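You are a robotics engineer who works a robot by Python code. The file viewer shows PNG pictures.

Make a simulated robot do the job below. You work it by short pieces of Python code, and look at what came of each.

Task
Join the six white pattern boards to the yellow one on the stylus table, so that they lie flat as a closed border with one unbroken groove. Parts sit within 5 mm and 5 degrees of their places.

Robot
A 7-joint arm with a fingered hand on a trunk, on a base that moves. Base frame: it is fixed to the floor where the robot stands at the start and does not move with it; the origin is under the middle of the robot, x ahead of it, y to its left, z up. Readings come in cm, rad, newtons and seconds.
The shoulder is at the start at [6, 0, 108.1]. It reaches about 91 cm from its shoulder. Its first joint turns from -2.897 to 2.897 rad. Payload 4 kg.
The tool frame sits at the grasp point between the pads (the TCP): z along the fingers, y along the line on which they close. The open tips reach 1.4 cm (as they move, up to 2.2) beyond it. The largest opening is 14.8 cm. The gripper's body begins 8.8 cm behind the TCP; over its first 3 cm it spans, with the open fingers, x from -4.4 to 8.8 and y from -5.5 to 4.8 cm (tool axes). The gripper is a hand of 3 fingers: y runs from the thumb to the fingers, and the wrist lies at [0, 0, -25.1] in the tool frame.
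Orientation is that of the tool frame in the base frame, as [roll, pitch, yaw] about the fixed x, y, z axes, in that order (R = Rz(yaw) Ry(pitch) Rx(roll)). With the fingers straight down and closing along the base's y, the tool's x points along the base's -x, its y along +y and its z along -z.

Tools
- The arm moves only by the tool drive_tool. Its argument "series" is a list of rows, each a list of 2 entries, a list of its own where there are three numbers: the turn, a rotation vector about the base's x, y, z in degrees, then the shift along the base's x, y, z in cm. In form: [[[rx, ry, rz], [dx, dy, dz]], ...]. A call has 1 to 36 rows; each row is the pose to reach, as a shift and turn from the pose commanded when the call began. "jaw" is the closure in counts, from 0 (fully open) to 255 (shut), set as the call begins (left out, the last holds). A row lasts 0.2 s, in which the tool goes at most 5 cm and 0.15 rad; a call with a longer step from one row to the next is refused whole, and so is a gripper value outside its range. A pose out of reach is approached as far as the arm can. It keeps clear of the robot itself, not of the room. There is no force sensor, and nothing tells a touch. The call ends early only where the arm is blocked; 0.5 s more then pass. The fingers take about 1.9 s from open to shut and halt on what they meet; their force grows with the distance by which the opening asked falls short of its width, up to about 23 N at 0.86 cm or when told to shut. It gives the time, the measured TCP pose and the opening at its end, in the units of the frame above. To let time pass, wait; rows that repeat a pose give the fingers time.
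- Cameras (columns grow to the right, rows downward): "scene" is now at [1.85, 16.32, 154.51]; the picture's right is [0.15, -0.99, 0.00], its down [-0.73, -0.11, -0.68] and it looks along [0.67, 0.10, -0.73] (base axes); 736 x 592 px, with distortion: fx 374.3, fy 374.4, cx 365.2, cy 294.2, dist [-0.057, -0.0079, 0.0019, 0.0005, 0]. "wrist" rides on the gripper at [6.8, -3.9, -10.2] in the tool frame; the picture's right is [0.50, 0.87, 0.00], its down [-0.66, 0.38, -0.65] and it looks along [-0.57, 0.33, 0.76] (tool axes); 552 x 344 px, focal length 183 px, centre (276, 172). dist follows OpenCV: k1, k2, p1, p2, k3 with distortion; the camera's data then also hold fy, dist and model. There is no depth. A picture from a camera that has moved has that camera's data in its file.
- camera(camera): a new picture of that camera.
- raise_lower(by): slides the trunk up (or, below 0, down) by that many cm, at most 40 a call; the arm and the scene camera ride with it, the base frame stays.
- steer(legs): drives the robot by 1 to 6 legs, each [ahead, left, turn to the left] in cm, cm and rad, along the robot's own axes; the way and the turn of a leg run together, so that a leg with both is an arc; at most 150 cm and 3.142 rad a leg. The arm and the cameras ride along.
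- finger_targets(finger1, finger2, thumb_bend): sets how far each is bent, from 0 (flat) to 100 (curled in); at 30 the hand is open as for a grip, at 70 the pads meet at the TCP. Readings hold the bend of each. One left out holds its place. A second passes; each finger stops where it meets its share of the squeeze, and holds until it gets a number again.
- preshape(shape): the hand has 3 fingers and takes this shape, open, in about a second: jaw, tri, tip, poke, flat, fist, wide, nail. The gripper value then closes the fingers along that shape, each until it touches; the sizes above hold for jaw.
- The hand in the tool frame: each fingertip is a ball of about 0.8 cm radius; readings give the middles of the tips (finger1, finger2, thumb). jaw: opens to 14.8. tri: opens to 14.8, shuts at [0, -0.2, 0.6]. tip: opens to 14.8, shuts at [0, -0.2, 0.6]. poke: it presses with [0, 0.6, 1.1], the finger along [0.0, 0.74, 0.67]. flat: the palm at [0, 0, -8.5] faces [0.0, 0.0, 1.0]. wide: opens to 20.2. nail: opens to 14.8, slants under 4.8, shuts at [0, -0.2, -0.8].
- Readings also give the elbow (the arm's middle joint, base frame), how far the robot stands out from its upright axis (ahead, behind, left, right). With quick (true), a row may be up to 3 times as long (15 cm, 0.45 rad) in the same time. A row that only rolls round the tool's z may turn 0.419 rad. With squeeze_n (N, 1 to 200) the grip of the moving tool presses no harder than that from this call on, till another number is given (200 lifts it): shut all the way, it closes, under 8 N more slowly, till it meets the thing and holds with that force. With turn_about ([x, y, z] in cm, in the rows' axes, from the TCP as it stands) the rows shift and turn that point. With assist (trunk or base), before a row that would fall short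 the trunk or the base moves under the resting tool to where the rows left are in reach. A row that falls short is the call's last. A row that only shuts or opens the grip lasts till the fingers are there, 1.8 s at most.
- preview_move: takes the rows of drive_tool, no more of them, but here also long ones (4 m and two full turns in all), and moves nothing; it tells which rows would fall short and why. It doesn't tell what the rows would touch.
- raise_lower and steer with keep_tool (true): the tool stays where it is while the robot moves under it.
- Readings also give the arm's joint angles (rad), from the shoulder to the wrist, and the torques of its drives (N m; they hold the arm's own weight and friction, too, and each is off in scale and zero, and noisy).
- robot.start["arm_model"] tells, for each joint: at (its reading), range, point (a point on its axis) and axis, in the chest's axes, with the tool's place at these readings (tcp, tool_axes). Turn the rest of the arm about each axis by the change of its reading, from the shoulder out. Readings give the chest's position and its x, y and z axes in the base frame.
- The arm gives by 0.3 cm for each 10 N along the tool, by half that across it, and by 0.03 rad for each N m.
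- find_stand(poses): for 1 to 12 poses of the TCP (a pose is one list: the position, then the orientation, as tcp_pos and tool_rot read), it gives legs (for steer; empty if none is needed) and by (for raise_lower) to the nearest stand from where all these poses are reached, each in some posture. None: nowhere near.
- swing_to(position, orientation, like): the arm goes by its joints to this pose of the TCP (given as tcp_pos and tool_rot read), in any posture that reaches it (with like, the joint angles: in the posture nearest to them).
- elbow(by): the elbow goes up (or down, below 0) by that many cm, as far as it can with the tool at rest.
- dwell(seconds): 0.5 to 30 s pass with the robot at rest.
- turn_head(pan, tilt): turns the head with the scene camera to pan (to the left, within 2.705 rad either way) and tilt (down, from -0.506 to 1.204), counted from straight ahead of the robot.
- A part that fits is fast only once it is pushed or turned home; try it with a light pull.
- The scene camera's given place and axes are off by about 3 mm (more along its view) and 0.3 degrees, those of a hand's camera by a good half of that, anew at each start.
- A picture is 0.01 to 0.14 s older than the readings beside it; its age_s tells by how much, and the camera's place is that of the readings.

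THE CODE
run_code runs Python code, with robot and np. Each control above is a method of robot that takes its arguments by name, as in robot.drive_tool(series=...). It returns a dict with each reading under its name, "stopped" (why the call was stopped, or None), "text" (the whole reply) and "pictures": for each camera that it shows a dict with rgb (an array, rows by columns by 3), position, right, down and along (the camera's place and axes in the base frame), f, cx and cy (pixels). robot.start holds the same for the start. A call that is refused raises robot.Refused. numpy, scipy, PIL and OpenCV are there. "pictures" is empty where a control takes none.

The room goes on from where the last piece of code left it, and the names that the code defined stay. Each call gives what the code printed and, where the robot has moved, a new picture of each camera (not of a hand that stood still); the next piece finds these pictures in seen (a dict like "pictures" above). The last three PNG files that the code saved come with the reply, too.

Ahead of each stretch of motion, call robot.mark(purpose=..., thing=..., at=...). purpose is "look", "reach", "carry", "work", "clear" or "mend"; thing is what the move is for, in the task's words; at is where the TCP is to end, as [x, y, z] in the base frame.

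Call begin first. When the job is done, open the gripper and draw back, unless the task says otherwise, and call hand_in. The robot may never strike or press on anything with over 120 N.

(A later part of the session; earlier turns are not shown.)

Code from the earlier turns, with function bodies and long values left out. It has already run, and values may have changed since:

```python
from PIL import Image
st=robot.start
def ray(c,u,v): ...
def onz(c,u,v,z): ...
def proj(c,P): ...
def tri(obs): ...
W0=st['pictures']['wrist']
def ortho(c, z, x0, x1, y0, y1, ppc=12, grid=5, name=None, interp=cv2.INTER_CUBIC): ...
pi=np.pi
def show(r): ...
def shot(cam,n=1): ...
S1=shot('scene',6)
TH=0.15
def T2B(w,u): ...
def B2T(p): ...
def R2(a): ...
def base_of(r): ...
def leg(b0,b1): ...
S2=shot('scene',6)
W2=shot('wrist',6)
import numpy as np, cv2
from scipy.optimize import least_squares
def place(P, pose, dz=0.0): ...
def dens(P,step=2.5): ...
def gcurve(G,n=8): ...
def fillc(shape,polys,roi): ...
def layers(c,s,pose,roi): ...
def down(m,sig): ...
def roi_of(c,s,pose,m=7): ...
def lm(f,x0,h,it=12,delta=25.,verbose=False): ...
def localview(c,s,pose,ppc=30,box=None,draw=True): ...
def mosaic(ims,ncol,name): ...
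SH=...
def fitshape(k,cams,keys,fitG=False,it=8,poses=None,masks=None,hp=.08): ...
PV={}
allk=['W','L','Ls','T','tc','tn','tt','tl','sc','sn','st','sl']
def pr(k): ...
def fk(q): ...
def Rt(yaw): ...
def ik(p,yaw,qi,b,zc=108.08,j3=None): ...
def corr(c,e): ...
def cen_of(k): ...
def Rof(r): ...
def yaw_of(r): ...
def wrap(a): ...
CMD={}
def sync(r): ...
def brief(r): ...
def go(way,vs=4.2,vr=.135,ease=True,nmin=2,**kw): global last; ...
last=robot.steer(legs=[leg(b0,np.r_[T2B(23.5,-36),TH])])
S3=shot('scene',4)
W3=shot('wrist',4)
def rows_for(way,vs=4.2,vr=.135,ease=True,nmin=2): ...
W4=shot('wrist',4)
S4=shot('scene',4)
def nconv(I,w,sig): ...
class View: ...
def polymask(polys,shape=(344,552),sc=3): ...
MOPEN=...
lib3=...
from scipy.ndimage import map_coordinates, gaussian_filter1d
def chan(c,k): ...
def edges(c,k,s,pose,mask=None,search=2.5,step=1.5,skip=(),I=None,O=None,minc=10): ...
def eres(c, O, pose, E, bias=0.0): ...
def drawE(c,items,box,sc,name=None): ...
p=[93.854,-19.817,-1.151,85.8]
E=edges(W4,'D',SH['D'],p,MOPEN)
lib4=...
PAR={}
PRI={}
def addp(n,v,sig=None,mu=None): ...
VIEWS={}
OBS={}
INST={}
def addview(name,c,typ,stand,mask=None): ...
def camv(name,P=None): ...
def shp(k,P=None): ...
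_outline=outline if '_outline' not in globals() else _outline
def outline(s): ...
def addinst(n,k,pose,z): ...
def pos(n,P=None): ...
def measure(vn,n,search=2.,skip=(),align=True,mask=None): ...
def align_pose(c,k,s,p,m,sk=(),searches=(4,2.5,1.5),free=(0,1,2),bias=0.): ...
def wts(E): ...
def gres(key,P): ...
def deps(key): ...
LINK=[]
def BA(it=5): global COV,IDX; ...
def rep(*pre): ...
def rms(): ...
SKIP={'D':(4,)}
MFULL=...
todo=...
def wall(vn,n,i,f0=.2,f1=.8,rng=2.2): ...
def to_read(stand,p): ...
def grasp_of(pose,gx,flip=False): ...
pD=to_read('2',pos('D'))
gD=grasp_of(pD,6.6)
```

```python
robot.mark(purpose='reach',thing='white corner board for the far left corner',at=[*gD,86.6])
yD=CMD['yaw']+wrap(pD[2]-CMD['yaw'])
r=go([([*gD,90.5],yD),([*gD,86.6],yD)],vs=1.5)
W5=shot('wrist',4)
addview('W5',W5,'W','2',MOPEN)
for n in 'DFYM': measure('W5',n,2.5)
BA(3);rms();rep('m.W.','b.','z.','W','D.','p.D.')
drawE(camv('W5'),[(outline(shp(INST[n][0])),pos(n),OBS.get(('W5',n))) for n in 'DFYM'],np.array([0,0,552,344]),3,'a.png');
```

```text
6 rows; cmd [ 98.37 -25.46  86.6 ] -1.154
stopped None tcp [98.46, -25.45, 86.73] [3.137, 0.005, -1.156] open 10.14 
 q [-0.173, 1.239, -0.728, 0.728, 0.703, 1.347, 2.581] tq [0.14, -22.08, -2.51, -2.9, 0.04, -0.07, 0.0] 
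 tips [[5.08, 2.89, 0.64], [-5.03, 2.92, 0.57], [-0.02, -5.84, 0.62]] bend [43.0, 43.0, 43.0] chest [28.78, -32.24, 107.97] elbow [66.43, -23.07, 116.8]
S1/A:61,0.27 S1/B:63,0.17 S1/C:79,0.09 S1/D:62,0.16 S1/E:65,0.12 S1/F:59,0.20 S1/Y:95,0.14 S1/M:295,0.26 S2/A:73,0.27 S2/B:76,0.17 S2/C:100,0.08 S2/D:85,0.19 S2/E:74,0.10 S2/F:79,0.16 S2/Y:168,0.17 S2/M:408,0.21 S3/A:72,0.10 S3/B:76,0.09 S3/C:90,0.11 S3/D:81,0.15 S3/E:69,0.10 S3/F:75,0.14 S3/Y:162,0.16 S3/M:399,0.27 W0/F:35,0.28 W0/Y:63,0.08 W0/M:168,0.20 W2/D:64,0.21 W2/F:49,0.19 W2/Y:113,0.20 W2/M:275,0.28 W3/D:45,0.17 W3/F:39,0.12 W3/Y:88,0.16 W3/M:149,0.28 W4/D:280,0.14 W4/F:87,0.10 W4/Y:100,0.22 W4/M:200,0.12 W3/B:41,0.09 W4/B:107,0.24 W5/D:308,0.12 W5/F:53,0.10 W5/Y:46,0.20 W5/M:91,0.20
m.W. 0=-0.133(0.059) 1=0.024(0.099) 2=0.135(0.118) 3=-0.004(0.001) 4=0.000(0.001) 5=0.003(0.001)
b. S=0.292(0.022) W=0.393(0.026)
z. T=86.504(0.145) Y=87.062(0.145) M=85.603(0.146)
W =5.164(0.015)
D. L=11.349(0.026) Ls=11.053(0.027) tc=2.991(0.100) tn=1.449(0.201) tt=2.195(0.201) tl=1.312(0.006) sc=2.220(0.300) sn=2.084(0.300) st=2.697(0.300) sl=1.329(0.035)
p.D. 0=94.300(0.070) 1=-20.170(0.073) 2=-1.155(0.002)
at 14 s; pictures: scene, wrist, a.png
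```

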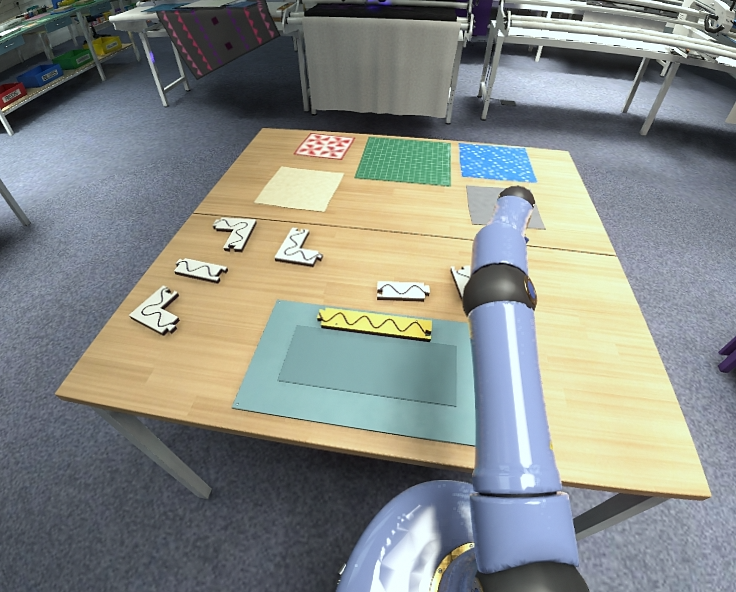

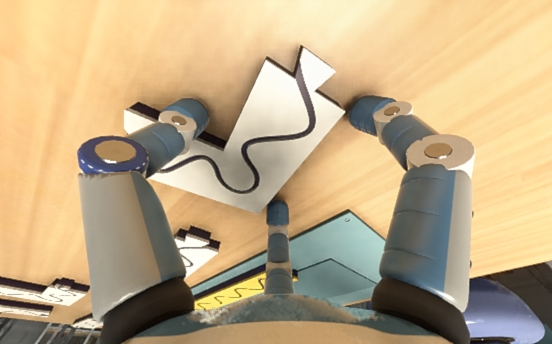

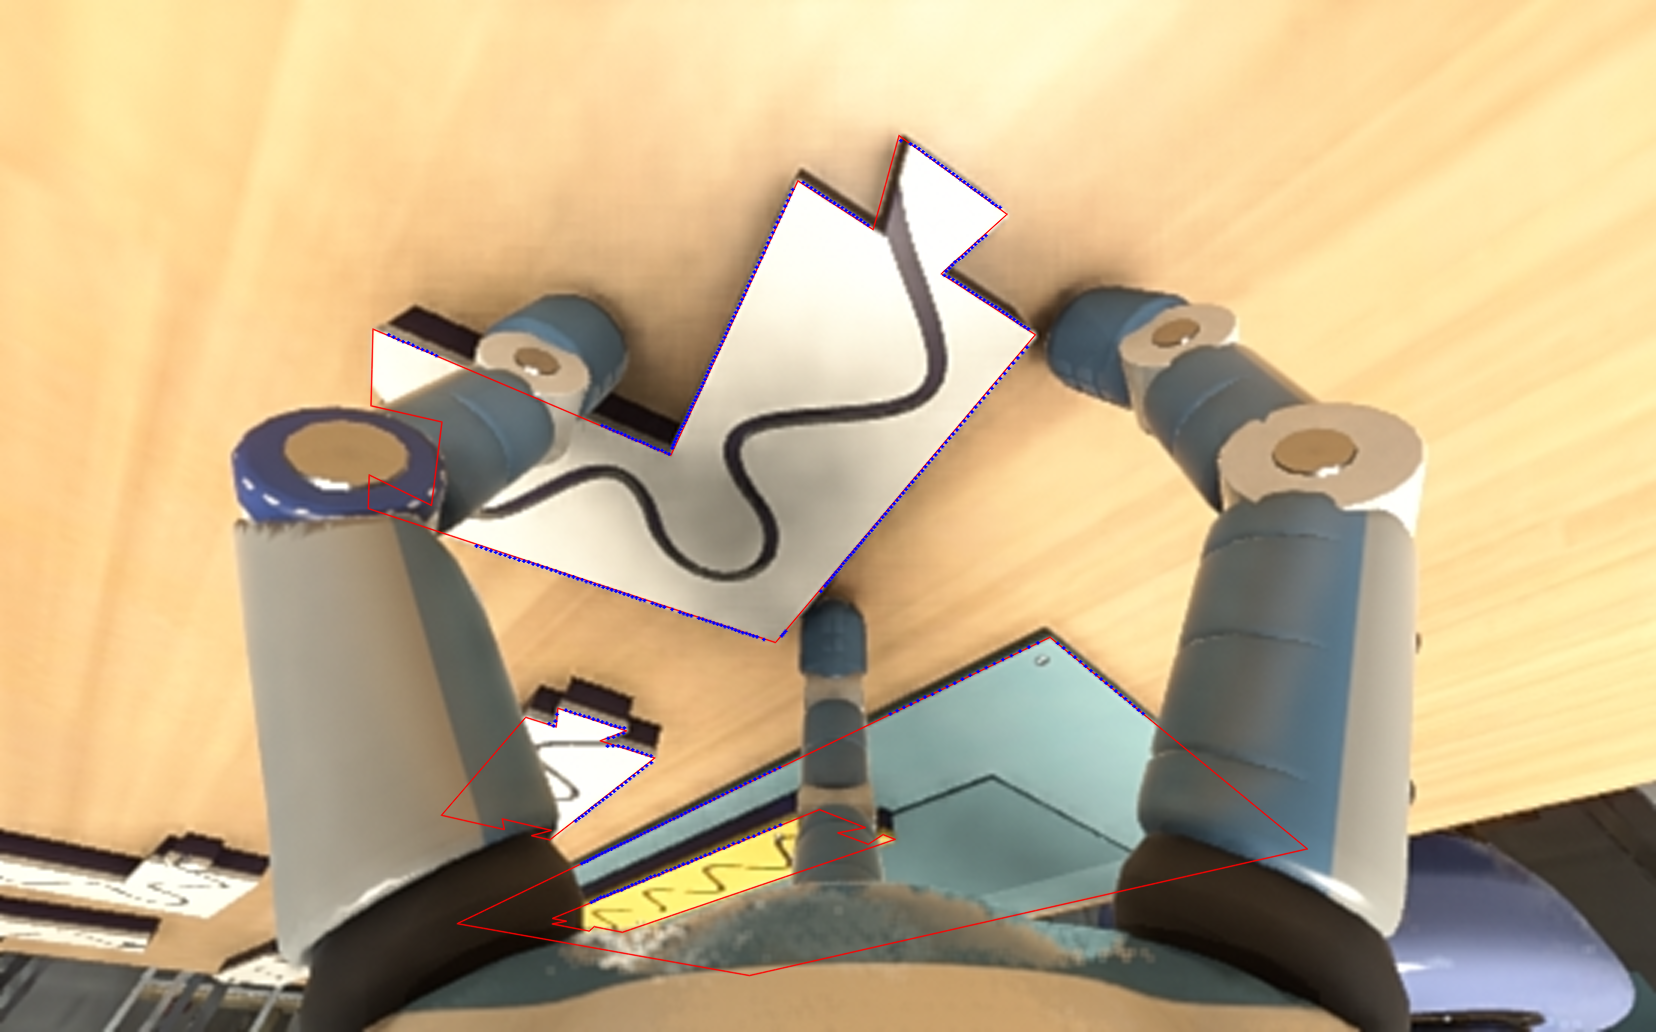

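```python
def tips_local(r,pose):
    P=np.array(r['tcp_pos'])+np.array(r['fingertips'])@Rof(r).as_matrix().T
    return np.c_[(P[:,:2]-pose[:2])@R2(pose[2]),P[:,2]-pose[3]].round(2)
pD=to_read('2',pos('D')); print(tips_local(last,pD))
r=go([(CMD['p'],CMD['yaw'])],nmin=1,jaw=255,squeeze_n=14)
print(tips_local(r,pD))
W6=shot('wrist',4)
Image.fromarray(W6['rgb']).resize((1656,1032),Image.LANCZOS).save('a.png')
```

```text
[[11.72 -1.3  -0.43]
 [ 1.61 -1.32 -0.31]
 [ 6.63  7.43 -0.42]]
1 rows; cmd [ 98.37 -25.46  86.6 ] -1.154
stopped None tcp [98.45, -25.46, 86.75] [3.14, 0.005, -1.154] open 7.01 
 q [-0.173, 1.237, -0.728, 0.73, 0.703, 1.347, 2.58] tq [0.14, -21.92, -2.45, -3.18, 0.06, -0.04, 0.03] 
 tips [[3.76, 2.23, 0.59], [-3.43, 2.15, 0.71], [-0.01, -4.49, 0.6]] bend [51.0, 52.0, 50.0] chest [28.77, -32.24, 107.97] elbow [66.17, -22.81, 116.43]
[[10.41 -0.65 -0.36]
 [ 3.22 -0.57 -0.44]
 [ 6.63  6.07 -0.36]]
at 16 s; pictures: scene, wrist, a.png
```

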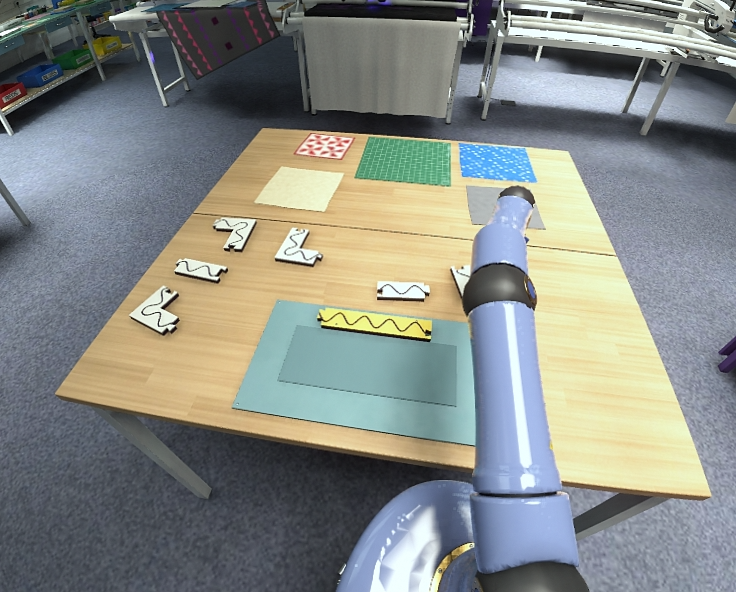

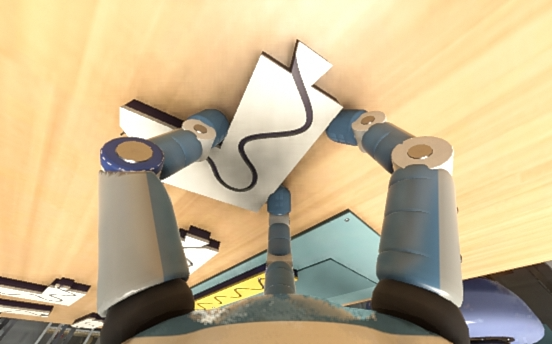

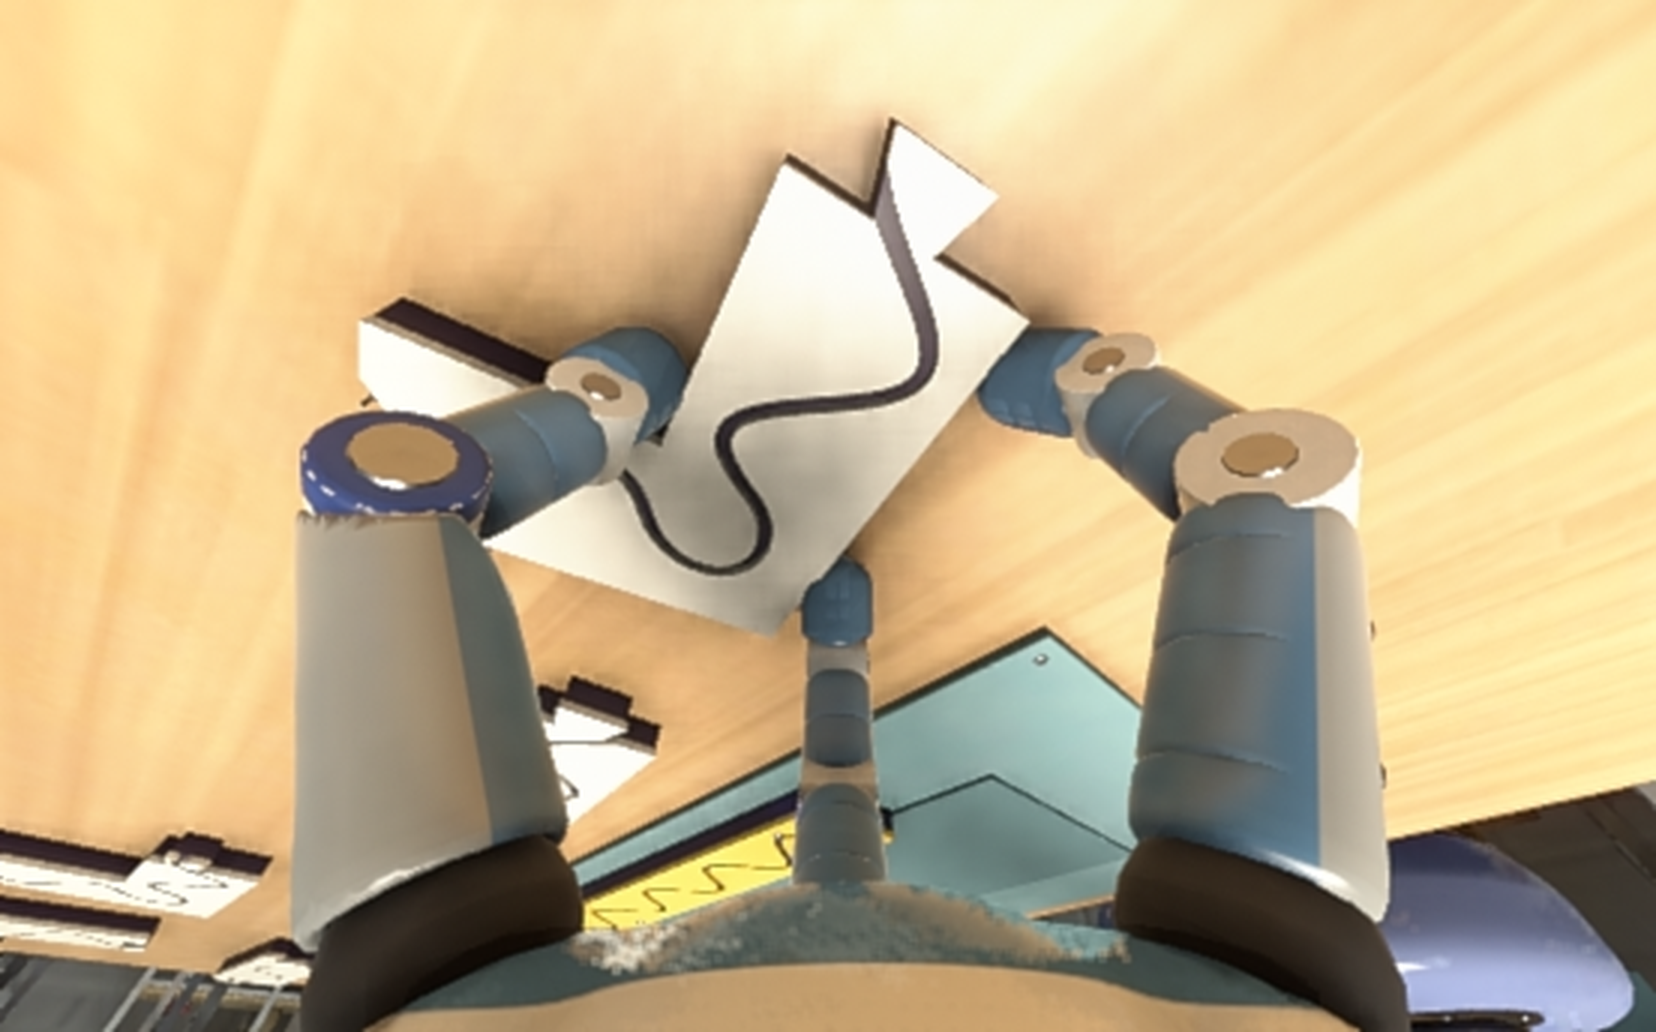

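```python
MSHUT=polymask([[(298,460),(335,412),(440,410),(545,388),(548,362),(600,334),(645,326),(682,355),(686,385),(665,435),(620,480),(487,540),(530,620),(570,830),(585,940),(585,1032),(290,1032)],
 [(800,600),(825,562),(855,560),(876,590),(888,890),(1130,930),(1130,1032),(560,1032),(560,930),(792,885)],
 [(978,385),(1000,350),(1030,324),(1100,330),(1155,338),(1160,368),(1245,408),(1330,412),(1362,450),(1392,900),(1392,1032),(1112,1032),(1115,870),(1130,800),(1172,520),(1075,445),(1000,425)]])
def toolT(r):
    T=np.eye(4);T[:3,:3]=Rof(r).as_matrix();T[:3,3]=r['tcp_pos'];return T
def cam_tool():
    # corrected wrist camera in an upright tool frame (x = tool x, z up, origin TCP)
    r=last;c=corr(robot.camera(camera='wrist')['pictures']['wrist'],np.array([PAR['m.W.%d'%i] for i in range(6)]))
    F=np.diag([1.,-1,-1])@Rof(r).as_matrix().T
    d={a:F@c[a] for a in('right','down','along')}; d['position']=F@(c['position']-r['tcp_pos']); return d
def cam_raw_tool(c,r):
    F=np.diag([1.,-1,-1])@Rof(r).as_matrix().T
    d={a:F@c[a] for a in('right','down','along')}; d['position']=F@(c['position']-r['tcp_pos']); return d
CT=[cam_raw_tool(W6,last),cam_raw_tool(W0,st)];print(CT)
CT0={a:(CT[0][a]+CT[1][a])/2 for a in CT[0]}
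def camt(c):
    d=dict(c); d.update(CT0); return corr(d,np.array([PAR['m.W.%d'%i] for i in range(6)]))
def inhand(c,k,p0,free=(0,1,2,3,4,5),mask=None,skip=(),searches=(6,3,1.5)):
    ct=camt(c); s=shp(k); sk=tuple(skip)+tuple(SKIP.get(k,()))
    p,E=align_pose(ct,k,s,p0,MSHUT if mask is None else mask,sk,searches=searches,free=free,bias=PAR['b.W'])
    r_=eres(ct,outline(s),p,E,PAR['b.W'])
    print('inhand',k,np.round(p,3),{int(i):(int((E[:,0]==i).sum()),round(float(np.median(r_[E[:,0]==i])),2)) for i in np.unique(E[:,0])})
    return p,E
hD0=[-6.7,-1.3,0,-.25,0,0]
hD,E=inhand(W6,'D',hD0); inhand(W6,'D',hD,free=(0,1,2,3))
drawE(camt(W6),[(outline(shp('D')),hD,E)],np.array([100,20,400,230]),5,'a.png');
def next_pose(prev,kp,k,gap):
    # place of board k whose socket takes prev's tab
    e=place(np.array([shp(kp)['L']+gap,0]),prev)[0]; s=shp(k)
    if s.get('Ls'): return [*(e[:2]+R2(prev[2])@[s['Ls'],0]),prev[2]+pi/2,prev[3]]
    return [*e[:2],prev[2],prev[3]]
def tcp_for(pose,h):
    yaw=pose[2]-h[2]; return np.r_[np.array(pose[:2])-R2(yaw)@h[:2],pose[3]-h[3]],yaw
tD=to_read('2',next_pose(pos('Y'),'Y','D',.05)); P,yw=tcp_for(tD,hD); print(tD,P,yw)
y0=CMD['yaw']; y1=y0+(yw-y0)%(2*pi)
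way=[(CMD['p']+[0,0,3],y0),(CMD['p']+[-3,3,7],y0+.4),(P+[0,0,7.5],y1)]
print(robot.preview_move(series=rows_for(way,vs=3,vr=.147))['text'],len(rows_for(way,vs=3,vr=.147)))
```

```text
[{'right': array([ 0.49985491, -0.86611208,  0.00161989]), 'down': array([-0.65628926, -0.37750998,  0.65342633]), 'along': array([-0.56524283, -0.3275847 , -0.75705835]), 'position': array([ 6.59084013,  3.94392959, 10.219376  ])}, {'right': array([ 0.49878379, -0.86669389,  0.00341243]), 'down': array([-0.65767601, -0.37592388,  0.65276556]), 'along': array([-0.56453663, -0.32781407, -0.75757077]), 'position': array([ 6.7018894 ,  3.82217175, 10.37444367])}]
inhand D [-6.436e+00 -1.483e+00  1.000e-02 -1.270e-01  5.000e-03  2.000e-03] {0: (42, -0.04), 1: (22, 0.12), 2: (18, 0.23), 3: (27, -0.09), 5: (18, 0.16), 6: (41, 0.08), 7: (31, -0.04), 8: (13, -0.09), 13: (59, 0.02)}
inhand D [-6.436e+00 -1.483e+00  1.000e-02 -1.270e-01  5.000e-03  2.000e-03] {0: (42, -0.04), 1: (22, 0.12), 2: (18, 0.23), 3: (27, -0.09), 5: (18, 0.16), 6: (41, 0.08), 7: (31, -0.04), 8: (13, -0.09), 13: (59, 0.02)}
[np.float64(78.91595854234589), np.float64(21.429468504605495), np.float64(3.2916528502933944), np.float64(87.06191557442415)] [72.75005645 19.06350343 87.18909487] 3.2815120906369586
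every row is in reach
fingertips at the last pose, as now bent (base frame): [[68.8, 20.8, 94.1], [75.9, 21.7, 94.0], [73.4, 14.7, 94.0]] 33
at 16 s; pictures: scene, wrist, a.png
```

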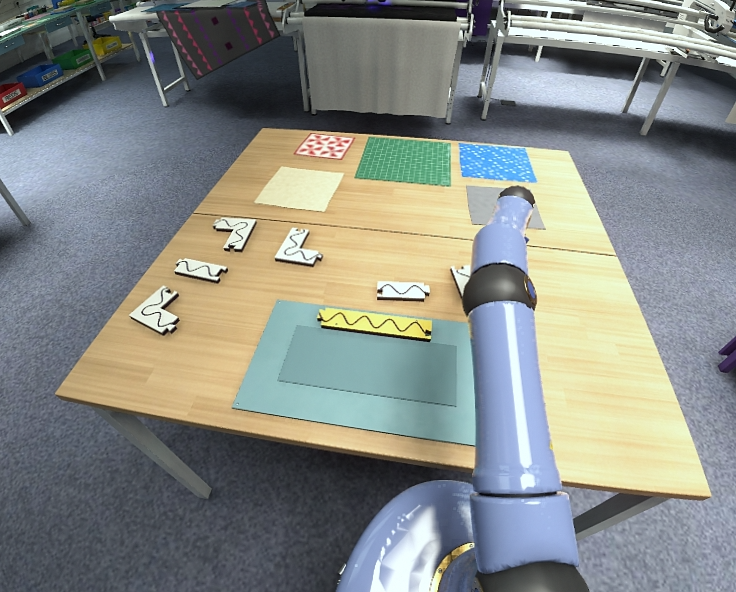

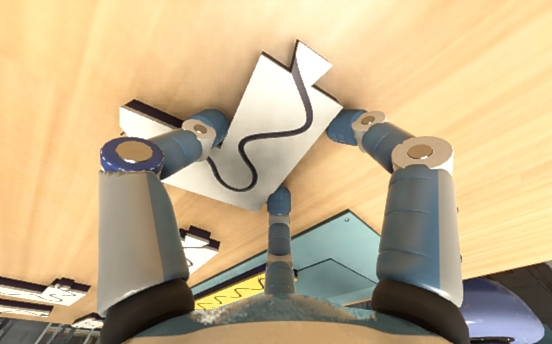

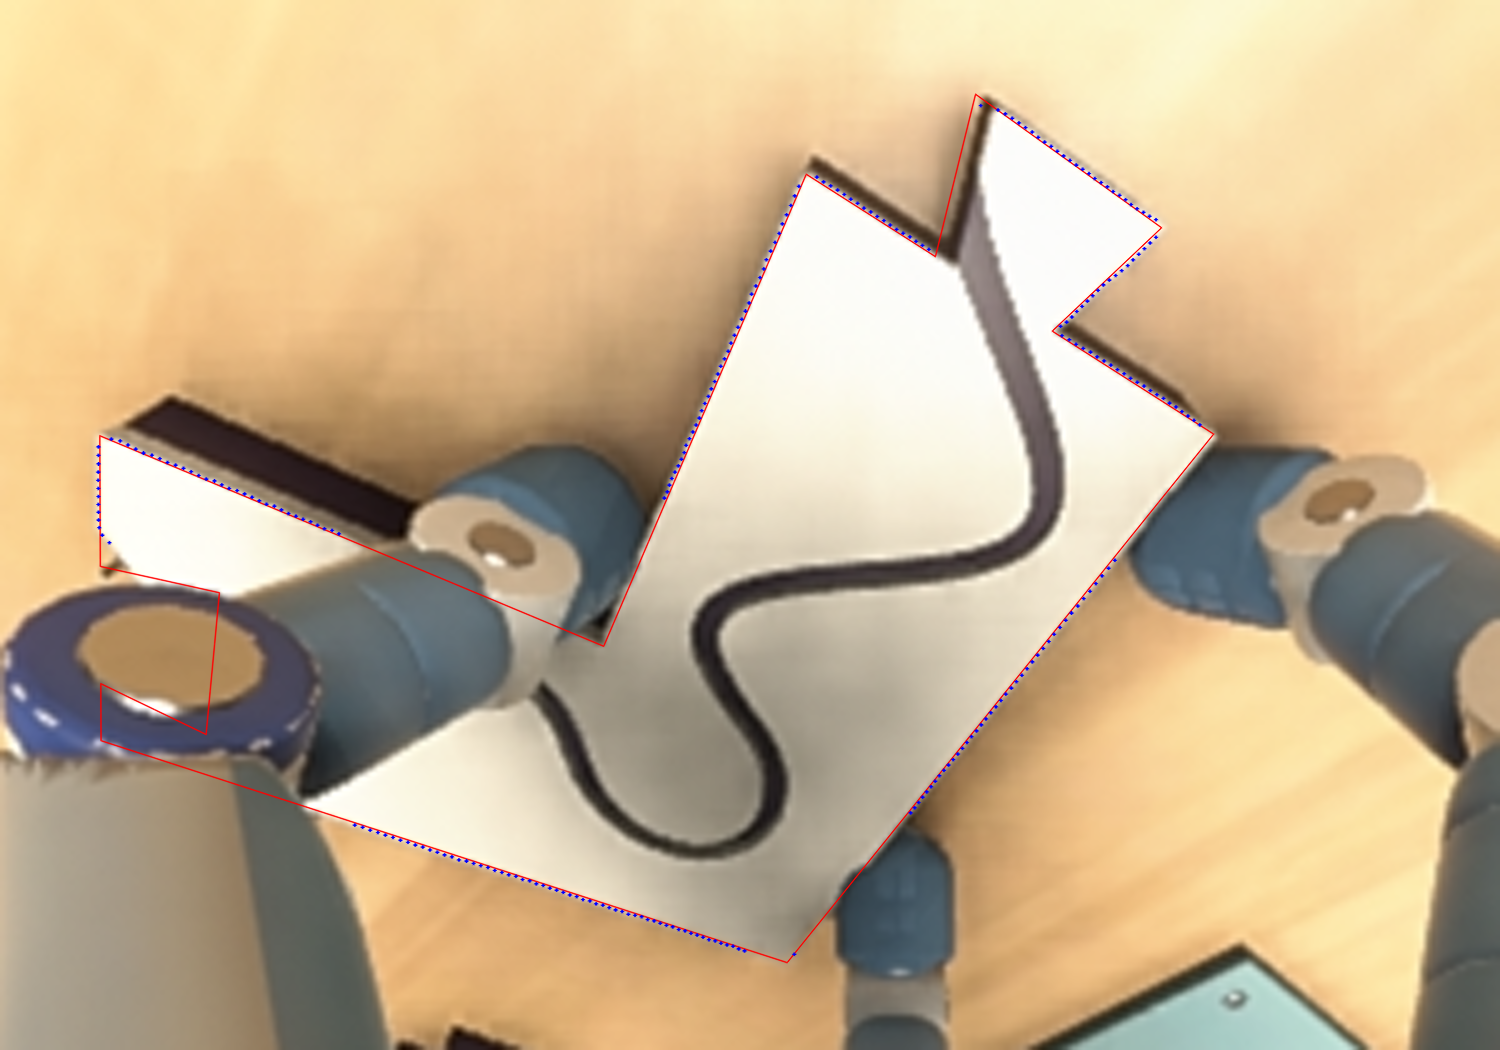

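```python
RD={'W0':st,'W2':dict(tcp_pos=[57.51,-22.91,115.02],tool_rot=[3.141,-0.001,-2.992]),'W3':dict(tcp_pos=[61.67,-43.74,115.06],tool_rot=[-3.14,0.0,-2.987]),
'W4':dict(tcp_pos=[98.58,-25.18,93.17],tool_rot=[3.136,0.005,-1.146]),'W5':dict(tcp_pos=[98.46,-25.45,86.73],tool_rot=[3.137,0.005,-1.156]),'W6':dict(tcp_pos=[98.45,-25.46,86.75],tool_rot=[3.14,0.005,-1.154])}
for n,r_ in RD.items():
    c=globals()[n]; d=cam_raw_tool(c,r_); print(n,c['position'],d['position'].round(2),d['right'].round(4),d['along'].round(4))
print(S2['position'],S3['position'],S4['position'],seen['scene']['position'],S3['right'],S4['right'],seen['scene']['right'])
```

```text
W0 [ 24.11 -20.1  125.36] [ 6.7   3.82 10.37] [ 0.4988 -0.8667  0.0034] [-0.5645 -0.3278 -0.7576]
W2 [ 51.41 -27.76 125.37] [ 6.77  3.88 10.35] [ 0.4989 -0.8666 -0.0018] [-0.5667 -0.3247 -0.7571]
W3 [ 55.56 -48.56 125.26] [ 6.78  3.84 10.19] [ 0.5    -0.866   0.0018] [-0.5661 -0.3284 -0.756 ]
W4 [104.99 -29.62 103.23] [ 6.64  3.95 10.12] [ 4.999e-01 -8.661e-01  7.000e-04] [-0.5633 -0.3258 -0.7593]
W5 [104.77 -29.92  96.9 ] [ 6.58  3.93 10.22] [ 0.5014 -0.8651 -0.001 ] [-0.5649 -0.3264 -0.7578]
W6 [104.76 -29.93  96.93] [ 6.59  3.94 10.22] [ 0.4999 -0.8661  0.0016] [-0.5652 -0.3276 -0.7571]
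[ 23.98   4.99 154.51] [ 28.   -15.97 154.52] [ 27.99 -15.86 154.41] [ 27.99 -15.85 154.41] [ 3.048e-01 -9.524e-01 -4.000e-04] [ 0.3047 -0.9525  0.    ] [ 3.047e-01 -9.524e-01  1.000e-04]
at 16 s; pictures: none, as the robot has not moved
```

```python
for n in PRI:
    if n.startswith('v.'): PRI[n]=(0,.08 if int(n[-1])<3 else .0012)
def addview(name,c,typ,stand,mask=None):
    VIEWS[name]=dict(c=c,typ=typ,stand=stand,mask=mask)
    for i in range(6): addp('v.%s.%d'%(name,i),0,(.08 if i<3 else .0012))
    for i in range(3): addp('s.%s.%d'%(stand,i),0,(.15 if i<2 else .0015))
al=np.array([-.5652,-.3264,-.7576]);al/=np.linalg.norm(al);rt=np.array([.5,-.866,0]);rt-=al*(al@rt);rt/=np.linalg.norm(rt)
CT0=dict(position=np.array([6.76,3.9,10.22]),right=rt,along=al,down=np.cross(al,rt))
BA(3);rep('m.W.','b.','s.','z.','W','D.','p.Y.')
hD,E=inhand(W6,'D',hD)
tD=to_read('2',next_pose(pos('Y'),'Y','D',.05)); P,yw=tcp_for(tD,hD); print(tD,P,yw)
y0=CMD['yaw']; y1=y0+(yw-y0)%(2*pi)
way=[(CMD['p']+[0,0,2.5],y0),(CMD['p']+[-3,3,7],y0+.4),(P+[0,0,7.5],y1)]
robot.mark(purpose='carry',thing='white corner board to the yellow board\'s tab',at=P.tolist())
r=go(way,vs=2.5,vr=.147)
W7=shot('wrist',4)
Image.fromarray(W7['rgb']).resize((1656,1032),Image.LANCZOS).save('a.png')
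h2,E=inhand(W7,'D',hD)
```

```text
m.W. 0=-0.138(0.072) 1=-0.009(0.106) 2=0.087(0.130) 3=-0.003(0.001) 4=0.000(0.001) 5=0.003(0.001)
b. S=0.286(0.023) W=0.386(0.026)
s. 0.0=-0.131(0.094) 0.1=0.056(0.099) 0.2=0.000(0.001) 1.0=0.000(0.000) 1.1=0.000(0.000) 1.2=0.000(0.000) 2.0=0.025(0.086) 2.1=-0.133(0.091) 2.2=-0.001(0.001)
z. T=86.447(0.155) Y=87.002(0.154) M=85.536(0.155)
W =5.180(0.017)
D. L=11.385(0.031) Ls=11.094(0.032) tc=2.996(0.100) tn=1.446(0.201) tt=2.196(0.201) tl=1.316(0.006) sc=2.220(0.300) sn=2.084(0.300) st=2.697(0.300) sl=1.340(0.035)
p.Y. 0=84.319(0.090) 1=-14.285(0.093) 2=1.720(0.002)
inhand D [-6.316e+00 -1.445e+00  1.200e-02 -2.230e-01  4.000e-03  4.000e-03] {0: (42, -0.04), 1: (22, 0.11), 2: (18, 0.23), 3: (27, -0.09), 5: (18, 0.17), 6: (41, 0.08), 7: (31, -0.05), 8: (13, -0.1), 13: (59, 0.02)}
[np.float64(78.9109969739645), np.float64(21.56360701355666), np.float64(3.2915193831437723), np.float64(87.00220640011172)] [72.85469424 19.26196165 87.22527416] 3.2798422229830426
33 rows; cmd [72.85 19.26 94.73] -3.003
stopped None tcp [72.8, 19.41, 94.77] [3.137, -0.003, -3.002] open 0.0 
 q [-0.745, 1.049, 0.065, 0.693, -0.052, 1.4, -0.77] tq [0.38, -21.65, 0.98, -4.42, 0.06, 0.02, 0.05] 
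 tips [[0.65, 0.3, 0.79], [-0.39, 0.34, 0.68], [-0.03, -0.69, 0.5]] bend [70.0, 71.0, 70.0] chest [28.64, -32.27, 107.96] elbow [53.67, -6.97, 121.61]
inhand D [-6.853 -0.974 -0.009 -0.366  0.103 -0.105] {0: (11, 0.03), 2: (7, 0.43), 6: (17, 0.02), 7: (38, 0.01), 13: (2, 0.7)}
at 23 s; pictures: scene, wrist, a.png
```

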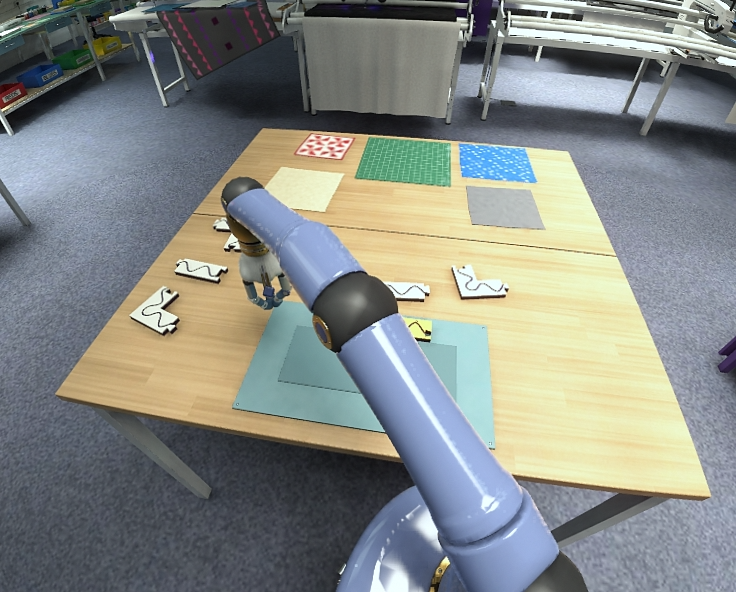

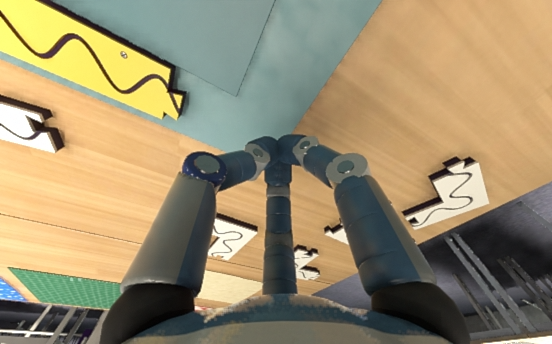

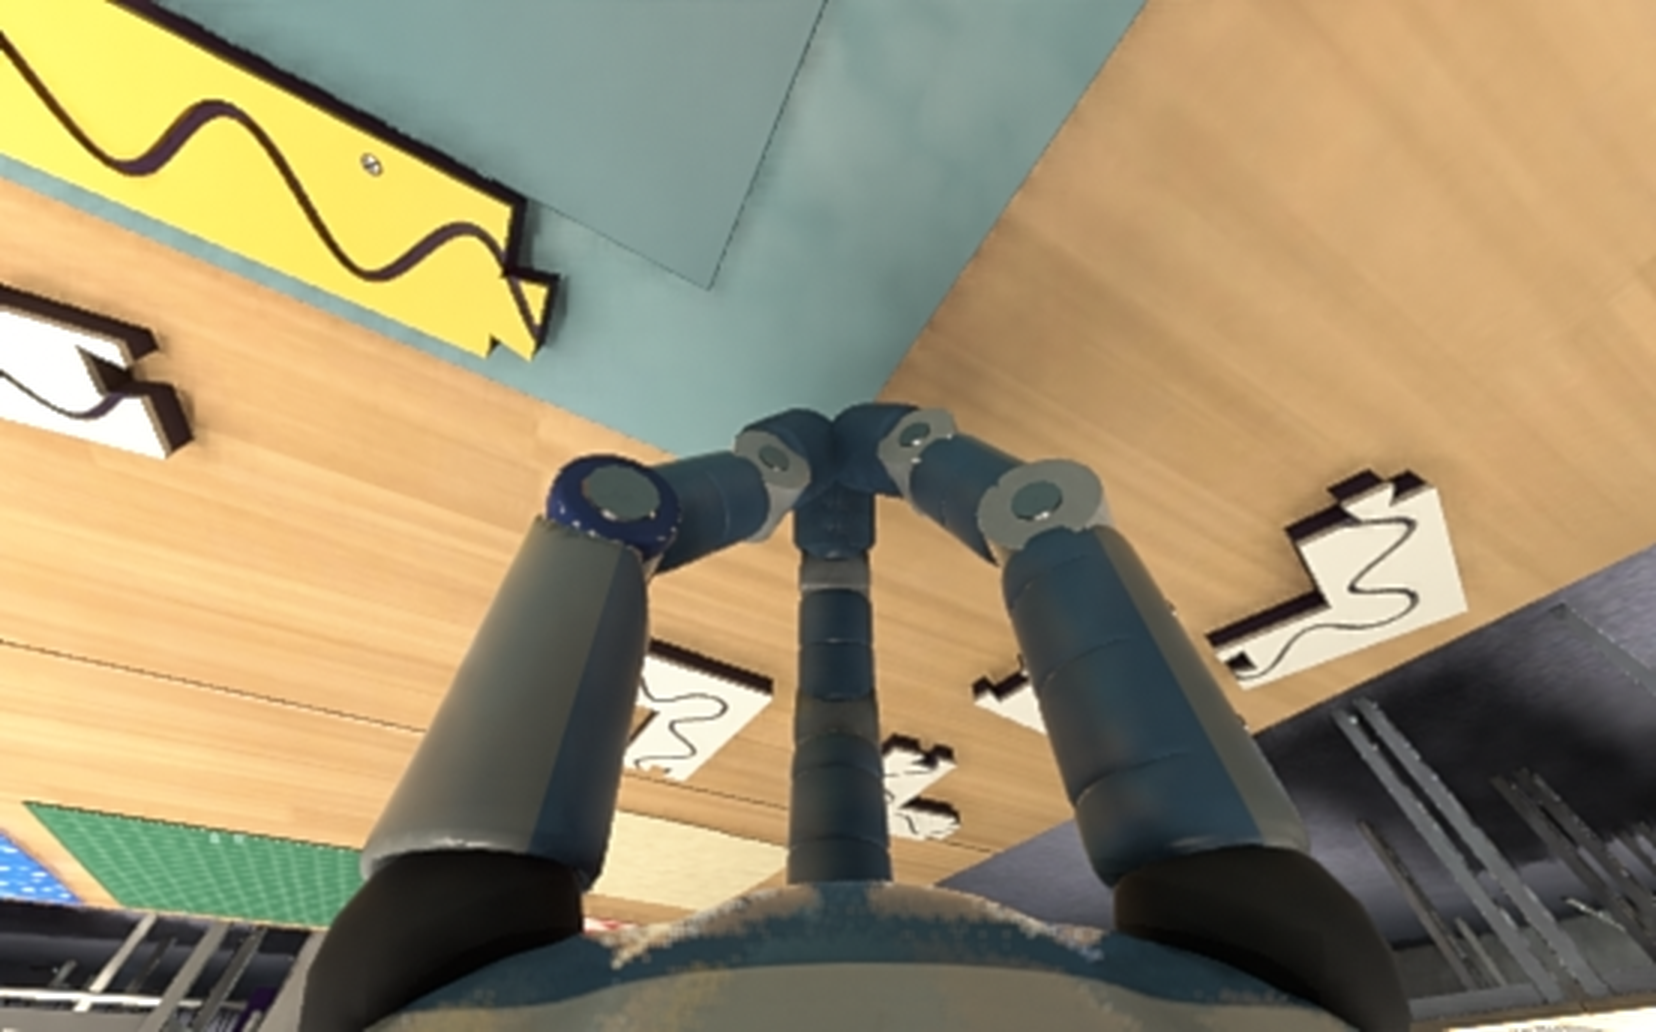

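```python
S7=shot('scene',4)
def circ(c,ct,tips,box,sc):
    o=cv2.resize(c['rgb'][box[1]:box[3],box[0]:box[2]],None,fx=sc,fy=sc,interpolation=cv2.INTER_CUBIC)
    f=lambda p:np.round(((p-box[:2]+.5)*sc-.5)*16).astype(np.int32)
    for t in tips:
        C=np.array(t)*[1,-1,-1]; d=C-ct['position']; D=np.linalg.norm(d); d/=D; a=np.cross(d,[0,0,1.]);a/=np.linalg.norm(a);b=np.cross(d,a)
        th=np.linspace(0,2*pi,60); P=C+.8*(np.outer(np.cos(th),a)+np.outer(np.sin(th),b))
        cv2.polylines(o,[f(proj(ct,P))],True,(255,0,0),1,cv2.LINE_AA,4); cv2.circle(o,tuple(int(x) for x in f(proj(ct,C))[0]),30,(255,0,0),-1,cv2.LINE_AA,4)
    return o
box=np.array([140,80,420,240])
a=circ(W4,camt(W4),[[5.08,2.89,.64],[-5.03,2.92,.57],[-.02,-5.84,.62]],box,6)
b=circ(W6,camt(W6),[[3.76,2.23,.59],[-3.43,2.15,.71],[-.01,-4.49,.6]],box,6)
Image.fromarray(a).save('a.png');Image.fromarray(b).save('b.png')
addview('S7',S7,'S','2')
p,E=align_pose(camv('S7'),'D',shp('D'),pos('D'),None,(4,),searches=(3,2,1.5),bias=PAR['b.S']);print(p,pos('D'))
p,E=align_pose(camv('S7'),'B',shp('B'),pos('B'),None,(4,),searches=(3,2,1.5),bias=PAR['b.S']);print(p,pos('B'))
```

```text
[ 94.88885102 -20.03285128  -1.19403077  86.44737204] [np.float64(94.34772718321163), np.float64(-20.147037521534624), np.float64(-1.1552262051110354), np.float64(86.44737204104773)]
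[93.70723655 31.9050159  -1.63396481 86.44737204] [np.float64(93.58947519415015), np.float64(30.959501847651815), np.float64(-1.4879651225158583), np.float64(86.44737204104773)]
at 23 s; pictures: a.png, b.png
```

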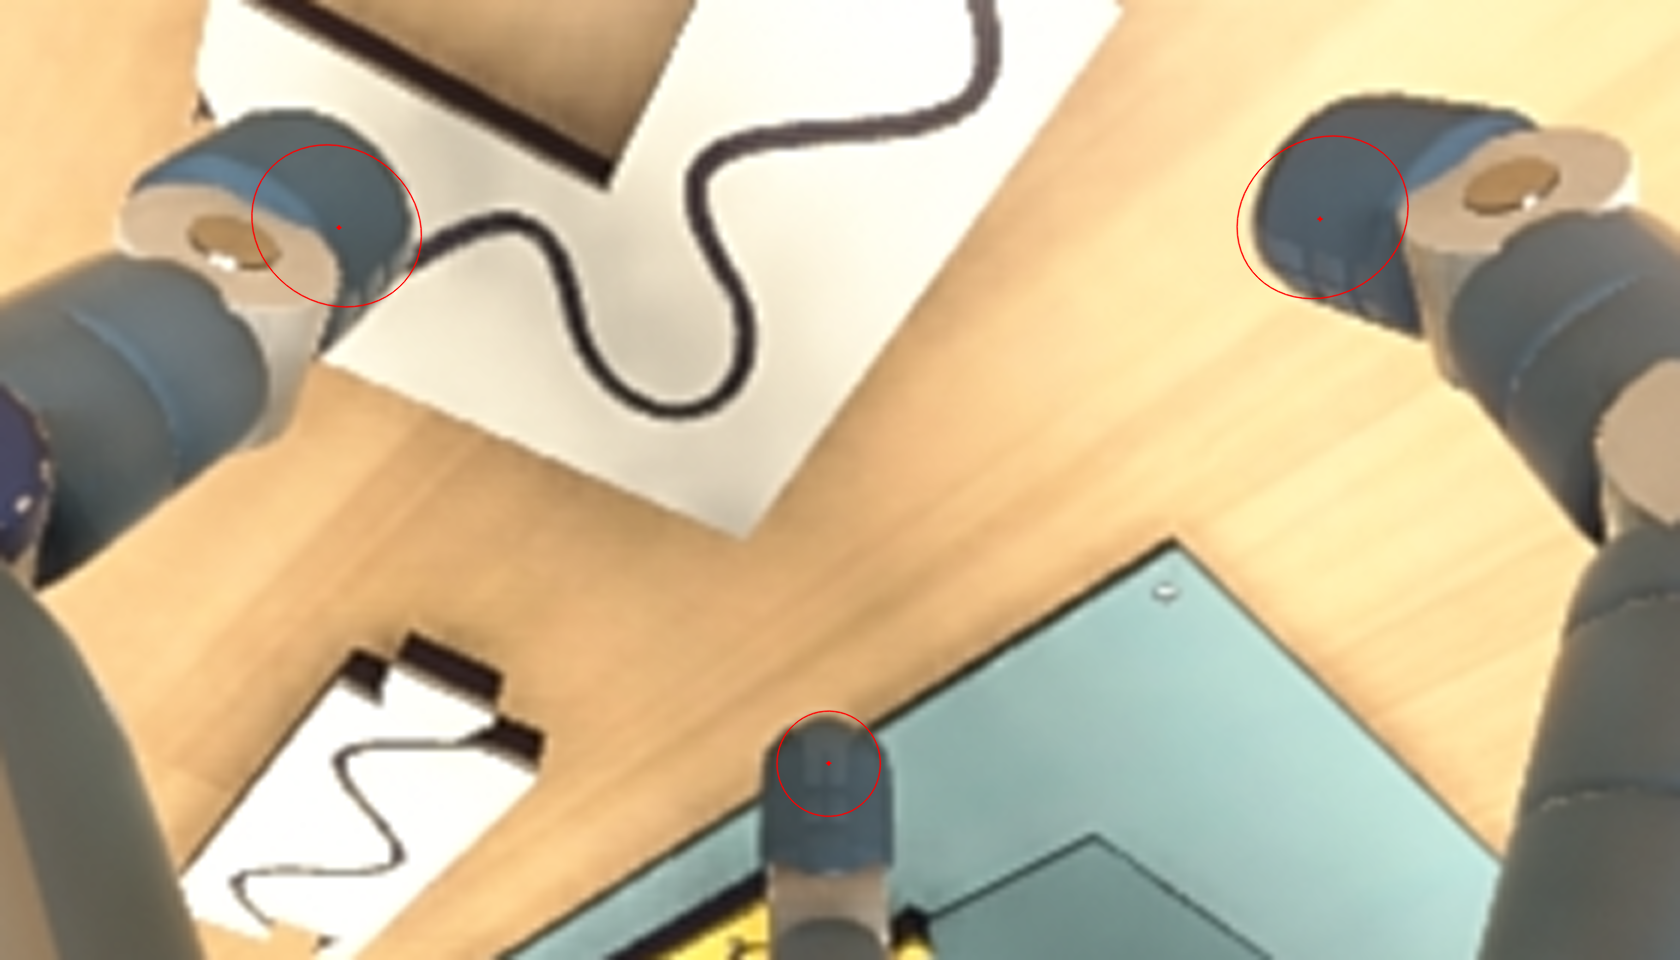

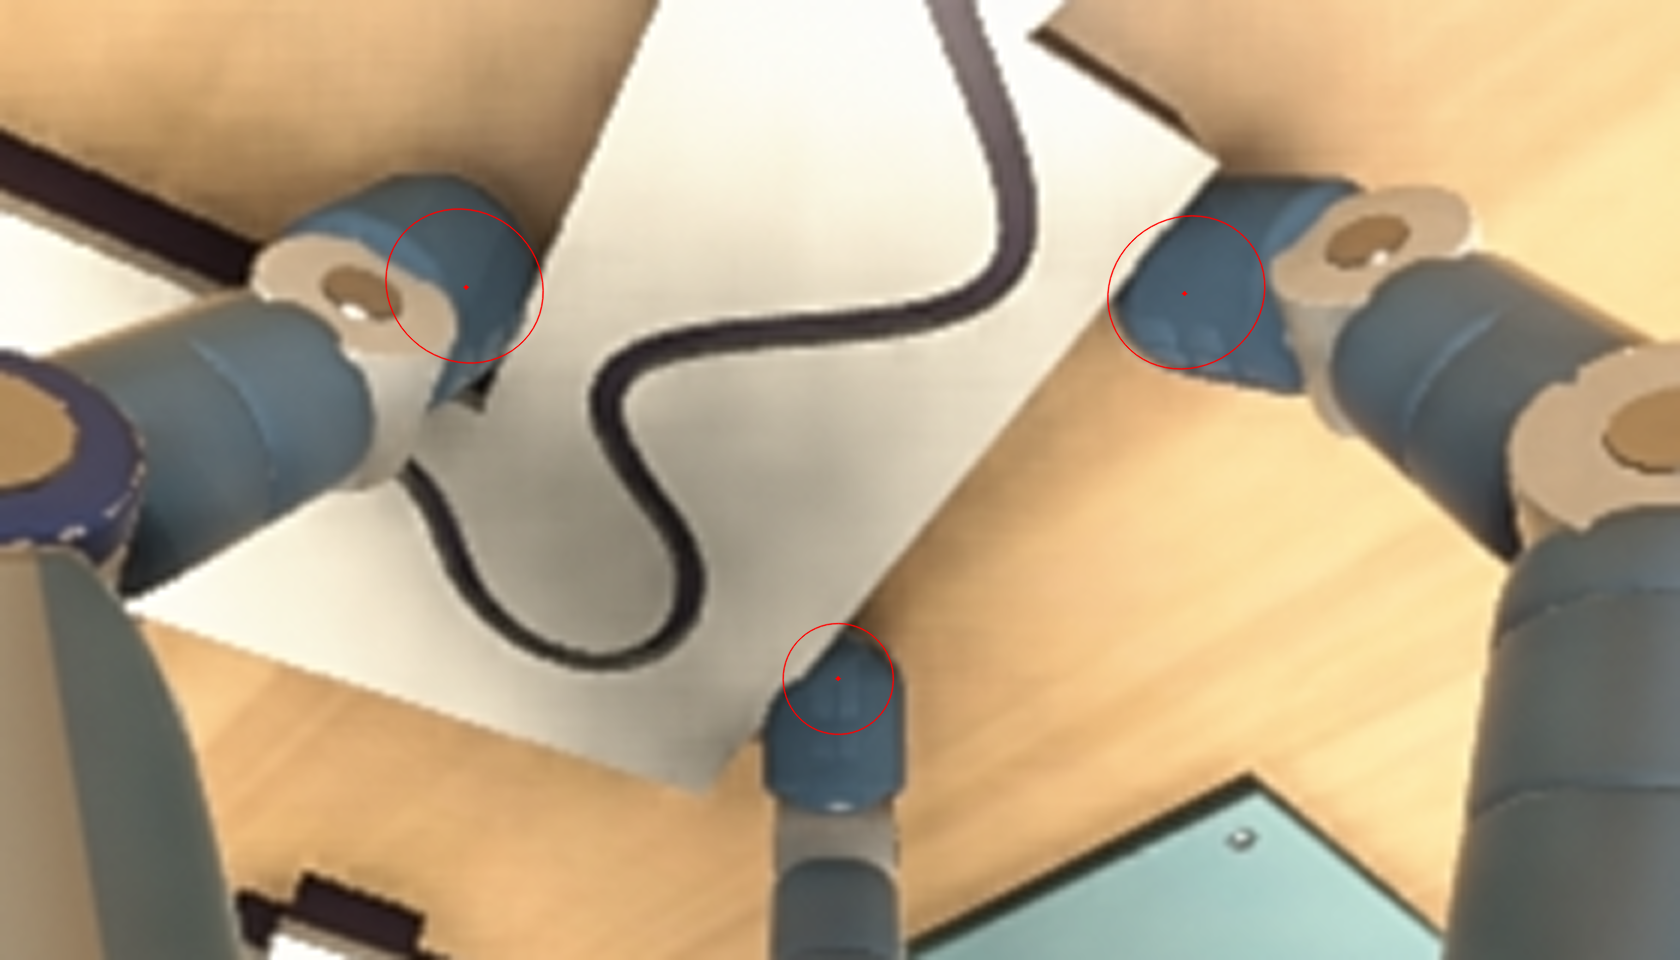

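```python
MCL=polymask([[(545,500),(570,460),(650,462),(735,445),(745,420),(800,405),(900,400),(955,415),(1030,458),(1090,465),(1115,530),(1310,840),(1410,1032),(300,1032),(358,860)]])
addview('W7',W7,'W','2',MCL)
SKIP.update(Y=(),F=(),C=(4,))
for i in range(2):
    for n in 'YFCM': measure('W7',n,3 if i==0 else 1.6)
    BA(3)
rms();rep('m.W.','b.','z.','W','Y.','F.','C.','p.Y.')
a=drawE(camv('W7'),[(outline(shp('Y')),pos('Y'),OBS[('W7','Y')]),(outline(shp('F')),pos('F'),OBS[('W7','F')])],np.array([0,40,200,165]),8,'a.png')
Image.fromarray(W7['rgb'][40:165,0:200]).resize((1600,1000),Image.LANCZOS).save('b.png')
```

```text
S1/A:61,0.25 S1/B:63,0.18 S1/C:79,0.08 S1/D:62,0.16 S1/E:65,0.13 S1/F:59,0.22 S1/Y:95,0.13 S1/M:295,0.25 S2/A:73,0.28 S2/B:76,0.15 S2/C:100,0.09 S2/D:85,0.16 S2/E:74,0.10 S2/F:79,0.17 S2/Y:168,0.18 S2/M:408,0.21 S3/A:72,0.11 S3/B:76,0.09 S3/C:90,0.13 S3/D:81,0.15 S3/E:69,0.11 S3/F:75,0.15 S3/Y:162,0.16 S3/M:399,0.30 W0/F:35,0.29 W0/Y:63,0.08 W0/M:168,0.15 W2/D:64,0.24 W2/F:49,0.18 W2/Y:113,0.19 W2/M:275,0.36 W3/D:45,0.20 W3/F:39,0.11 W3/Y:88,0.17 W3/M:149,0.22 W4/D:280,0.14 W4/F:87,0.10 W4/Y:100,0.23 W4/M:200,0.13 W3/B:41,0.13 W4/B:107,0.23 W5/D:308,0.12 W5/F:53,0.10 W5/Y:46,0.23 W5/M:91,0.18 W7/Y:365,0.17 W7/F:111,0.15 W7/C:155,0.18 W7/M:406,0.28
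m.W. 0=-0.132(0.055) 1=0.006(0.099) 2=0.122(0.120) 3=-0.004(0.001) 4=0.001(0.001) 5=0.004(0.001)
b. S=0.263(0.019) W=0.366(0.025)
z. T=86.488(0.148) Y=87.057(0.148) M=85.601(0.149)
W =5.188(0.012)
Y. L=24.929(0.039) tc=2.010(0.016) tn=2.096(0.048) tt=2.770(0.041) tl=1.333(0.012) sc=3.652(0.032) sn=1.235(0.125) st=2.136(0.130) sl=1.361(0.029)
F. L=11.587(0.027) tc=3.189(0.021) tn=1.740(0.067) tt=2.651(0.061) tl=1.355(0.019) sc=1.626(0.018) sn=1.324(0.057) st=2.426(0.078) sl=1.320(0.014)
C. L=11.382(0.030) Ls=11.035(0.037) tc=2.767(0.041) tn=2.017(0.132) tt=2.996(0.109) tl=1.337(0.022) sc=3.173(0.037) sn=1.776(0.158) st=2.776(0.137) sl=1.287(0.034)
p.Y. 0=84.281(0.080) 1=-14.249(0.085) 2=1.720(0.002)
at 23 s; pictures: a.png, b.png
```

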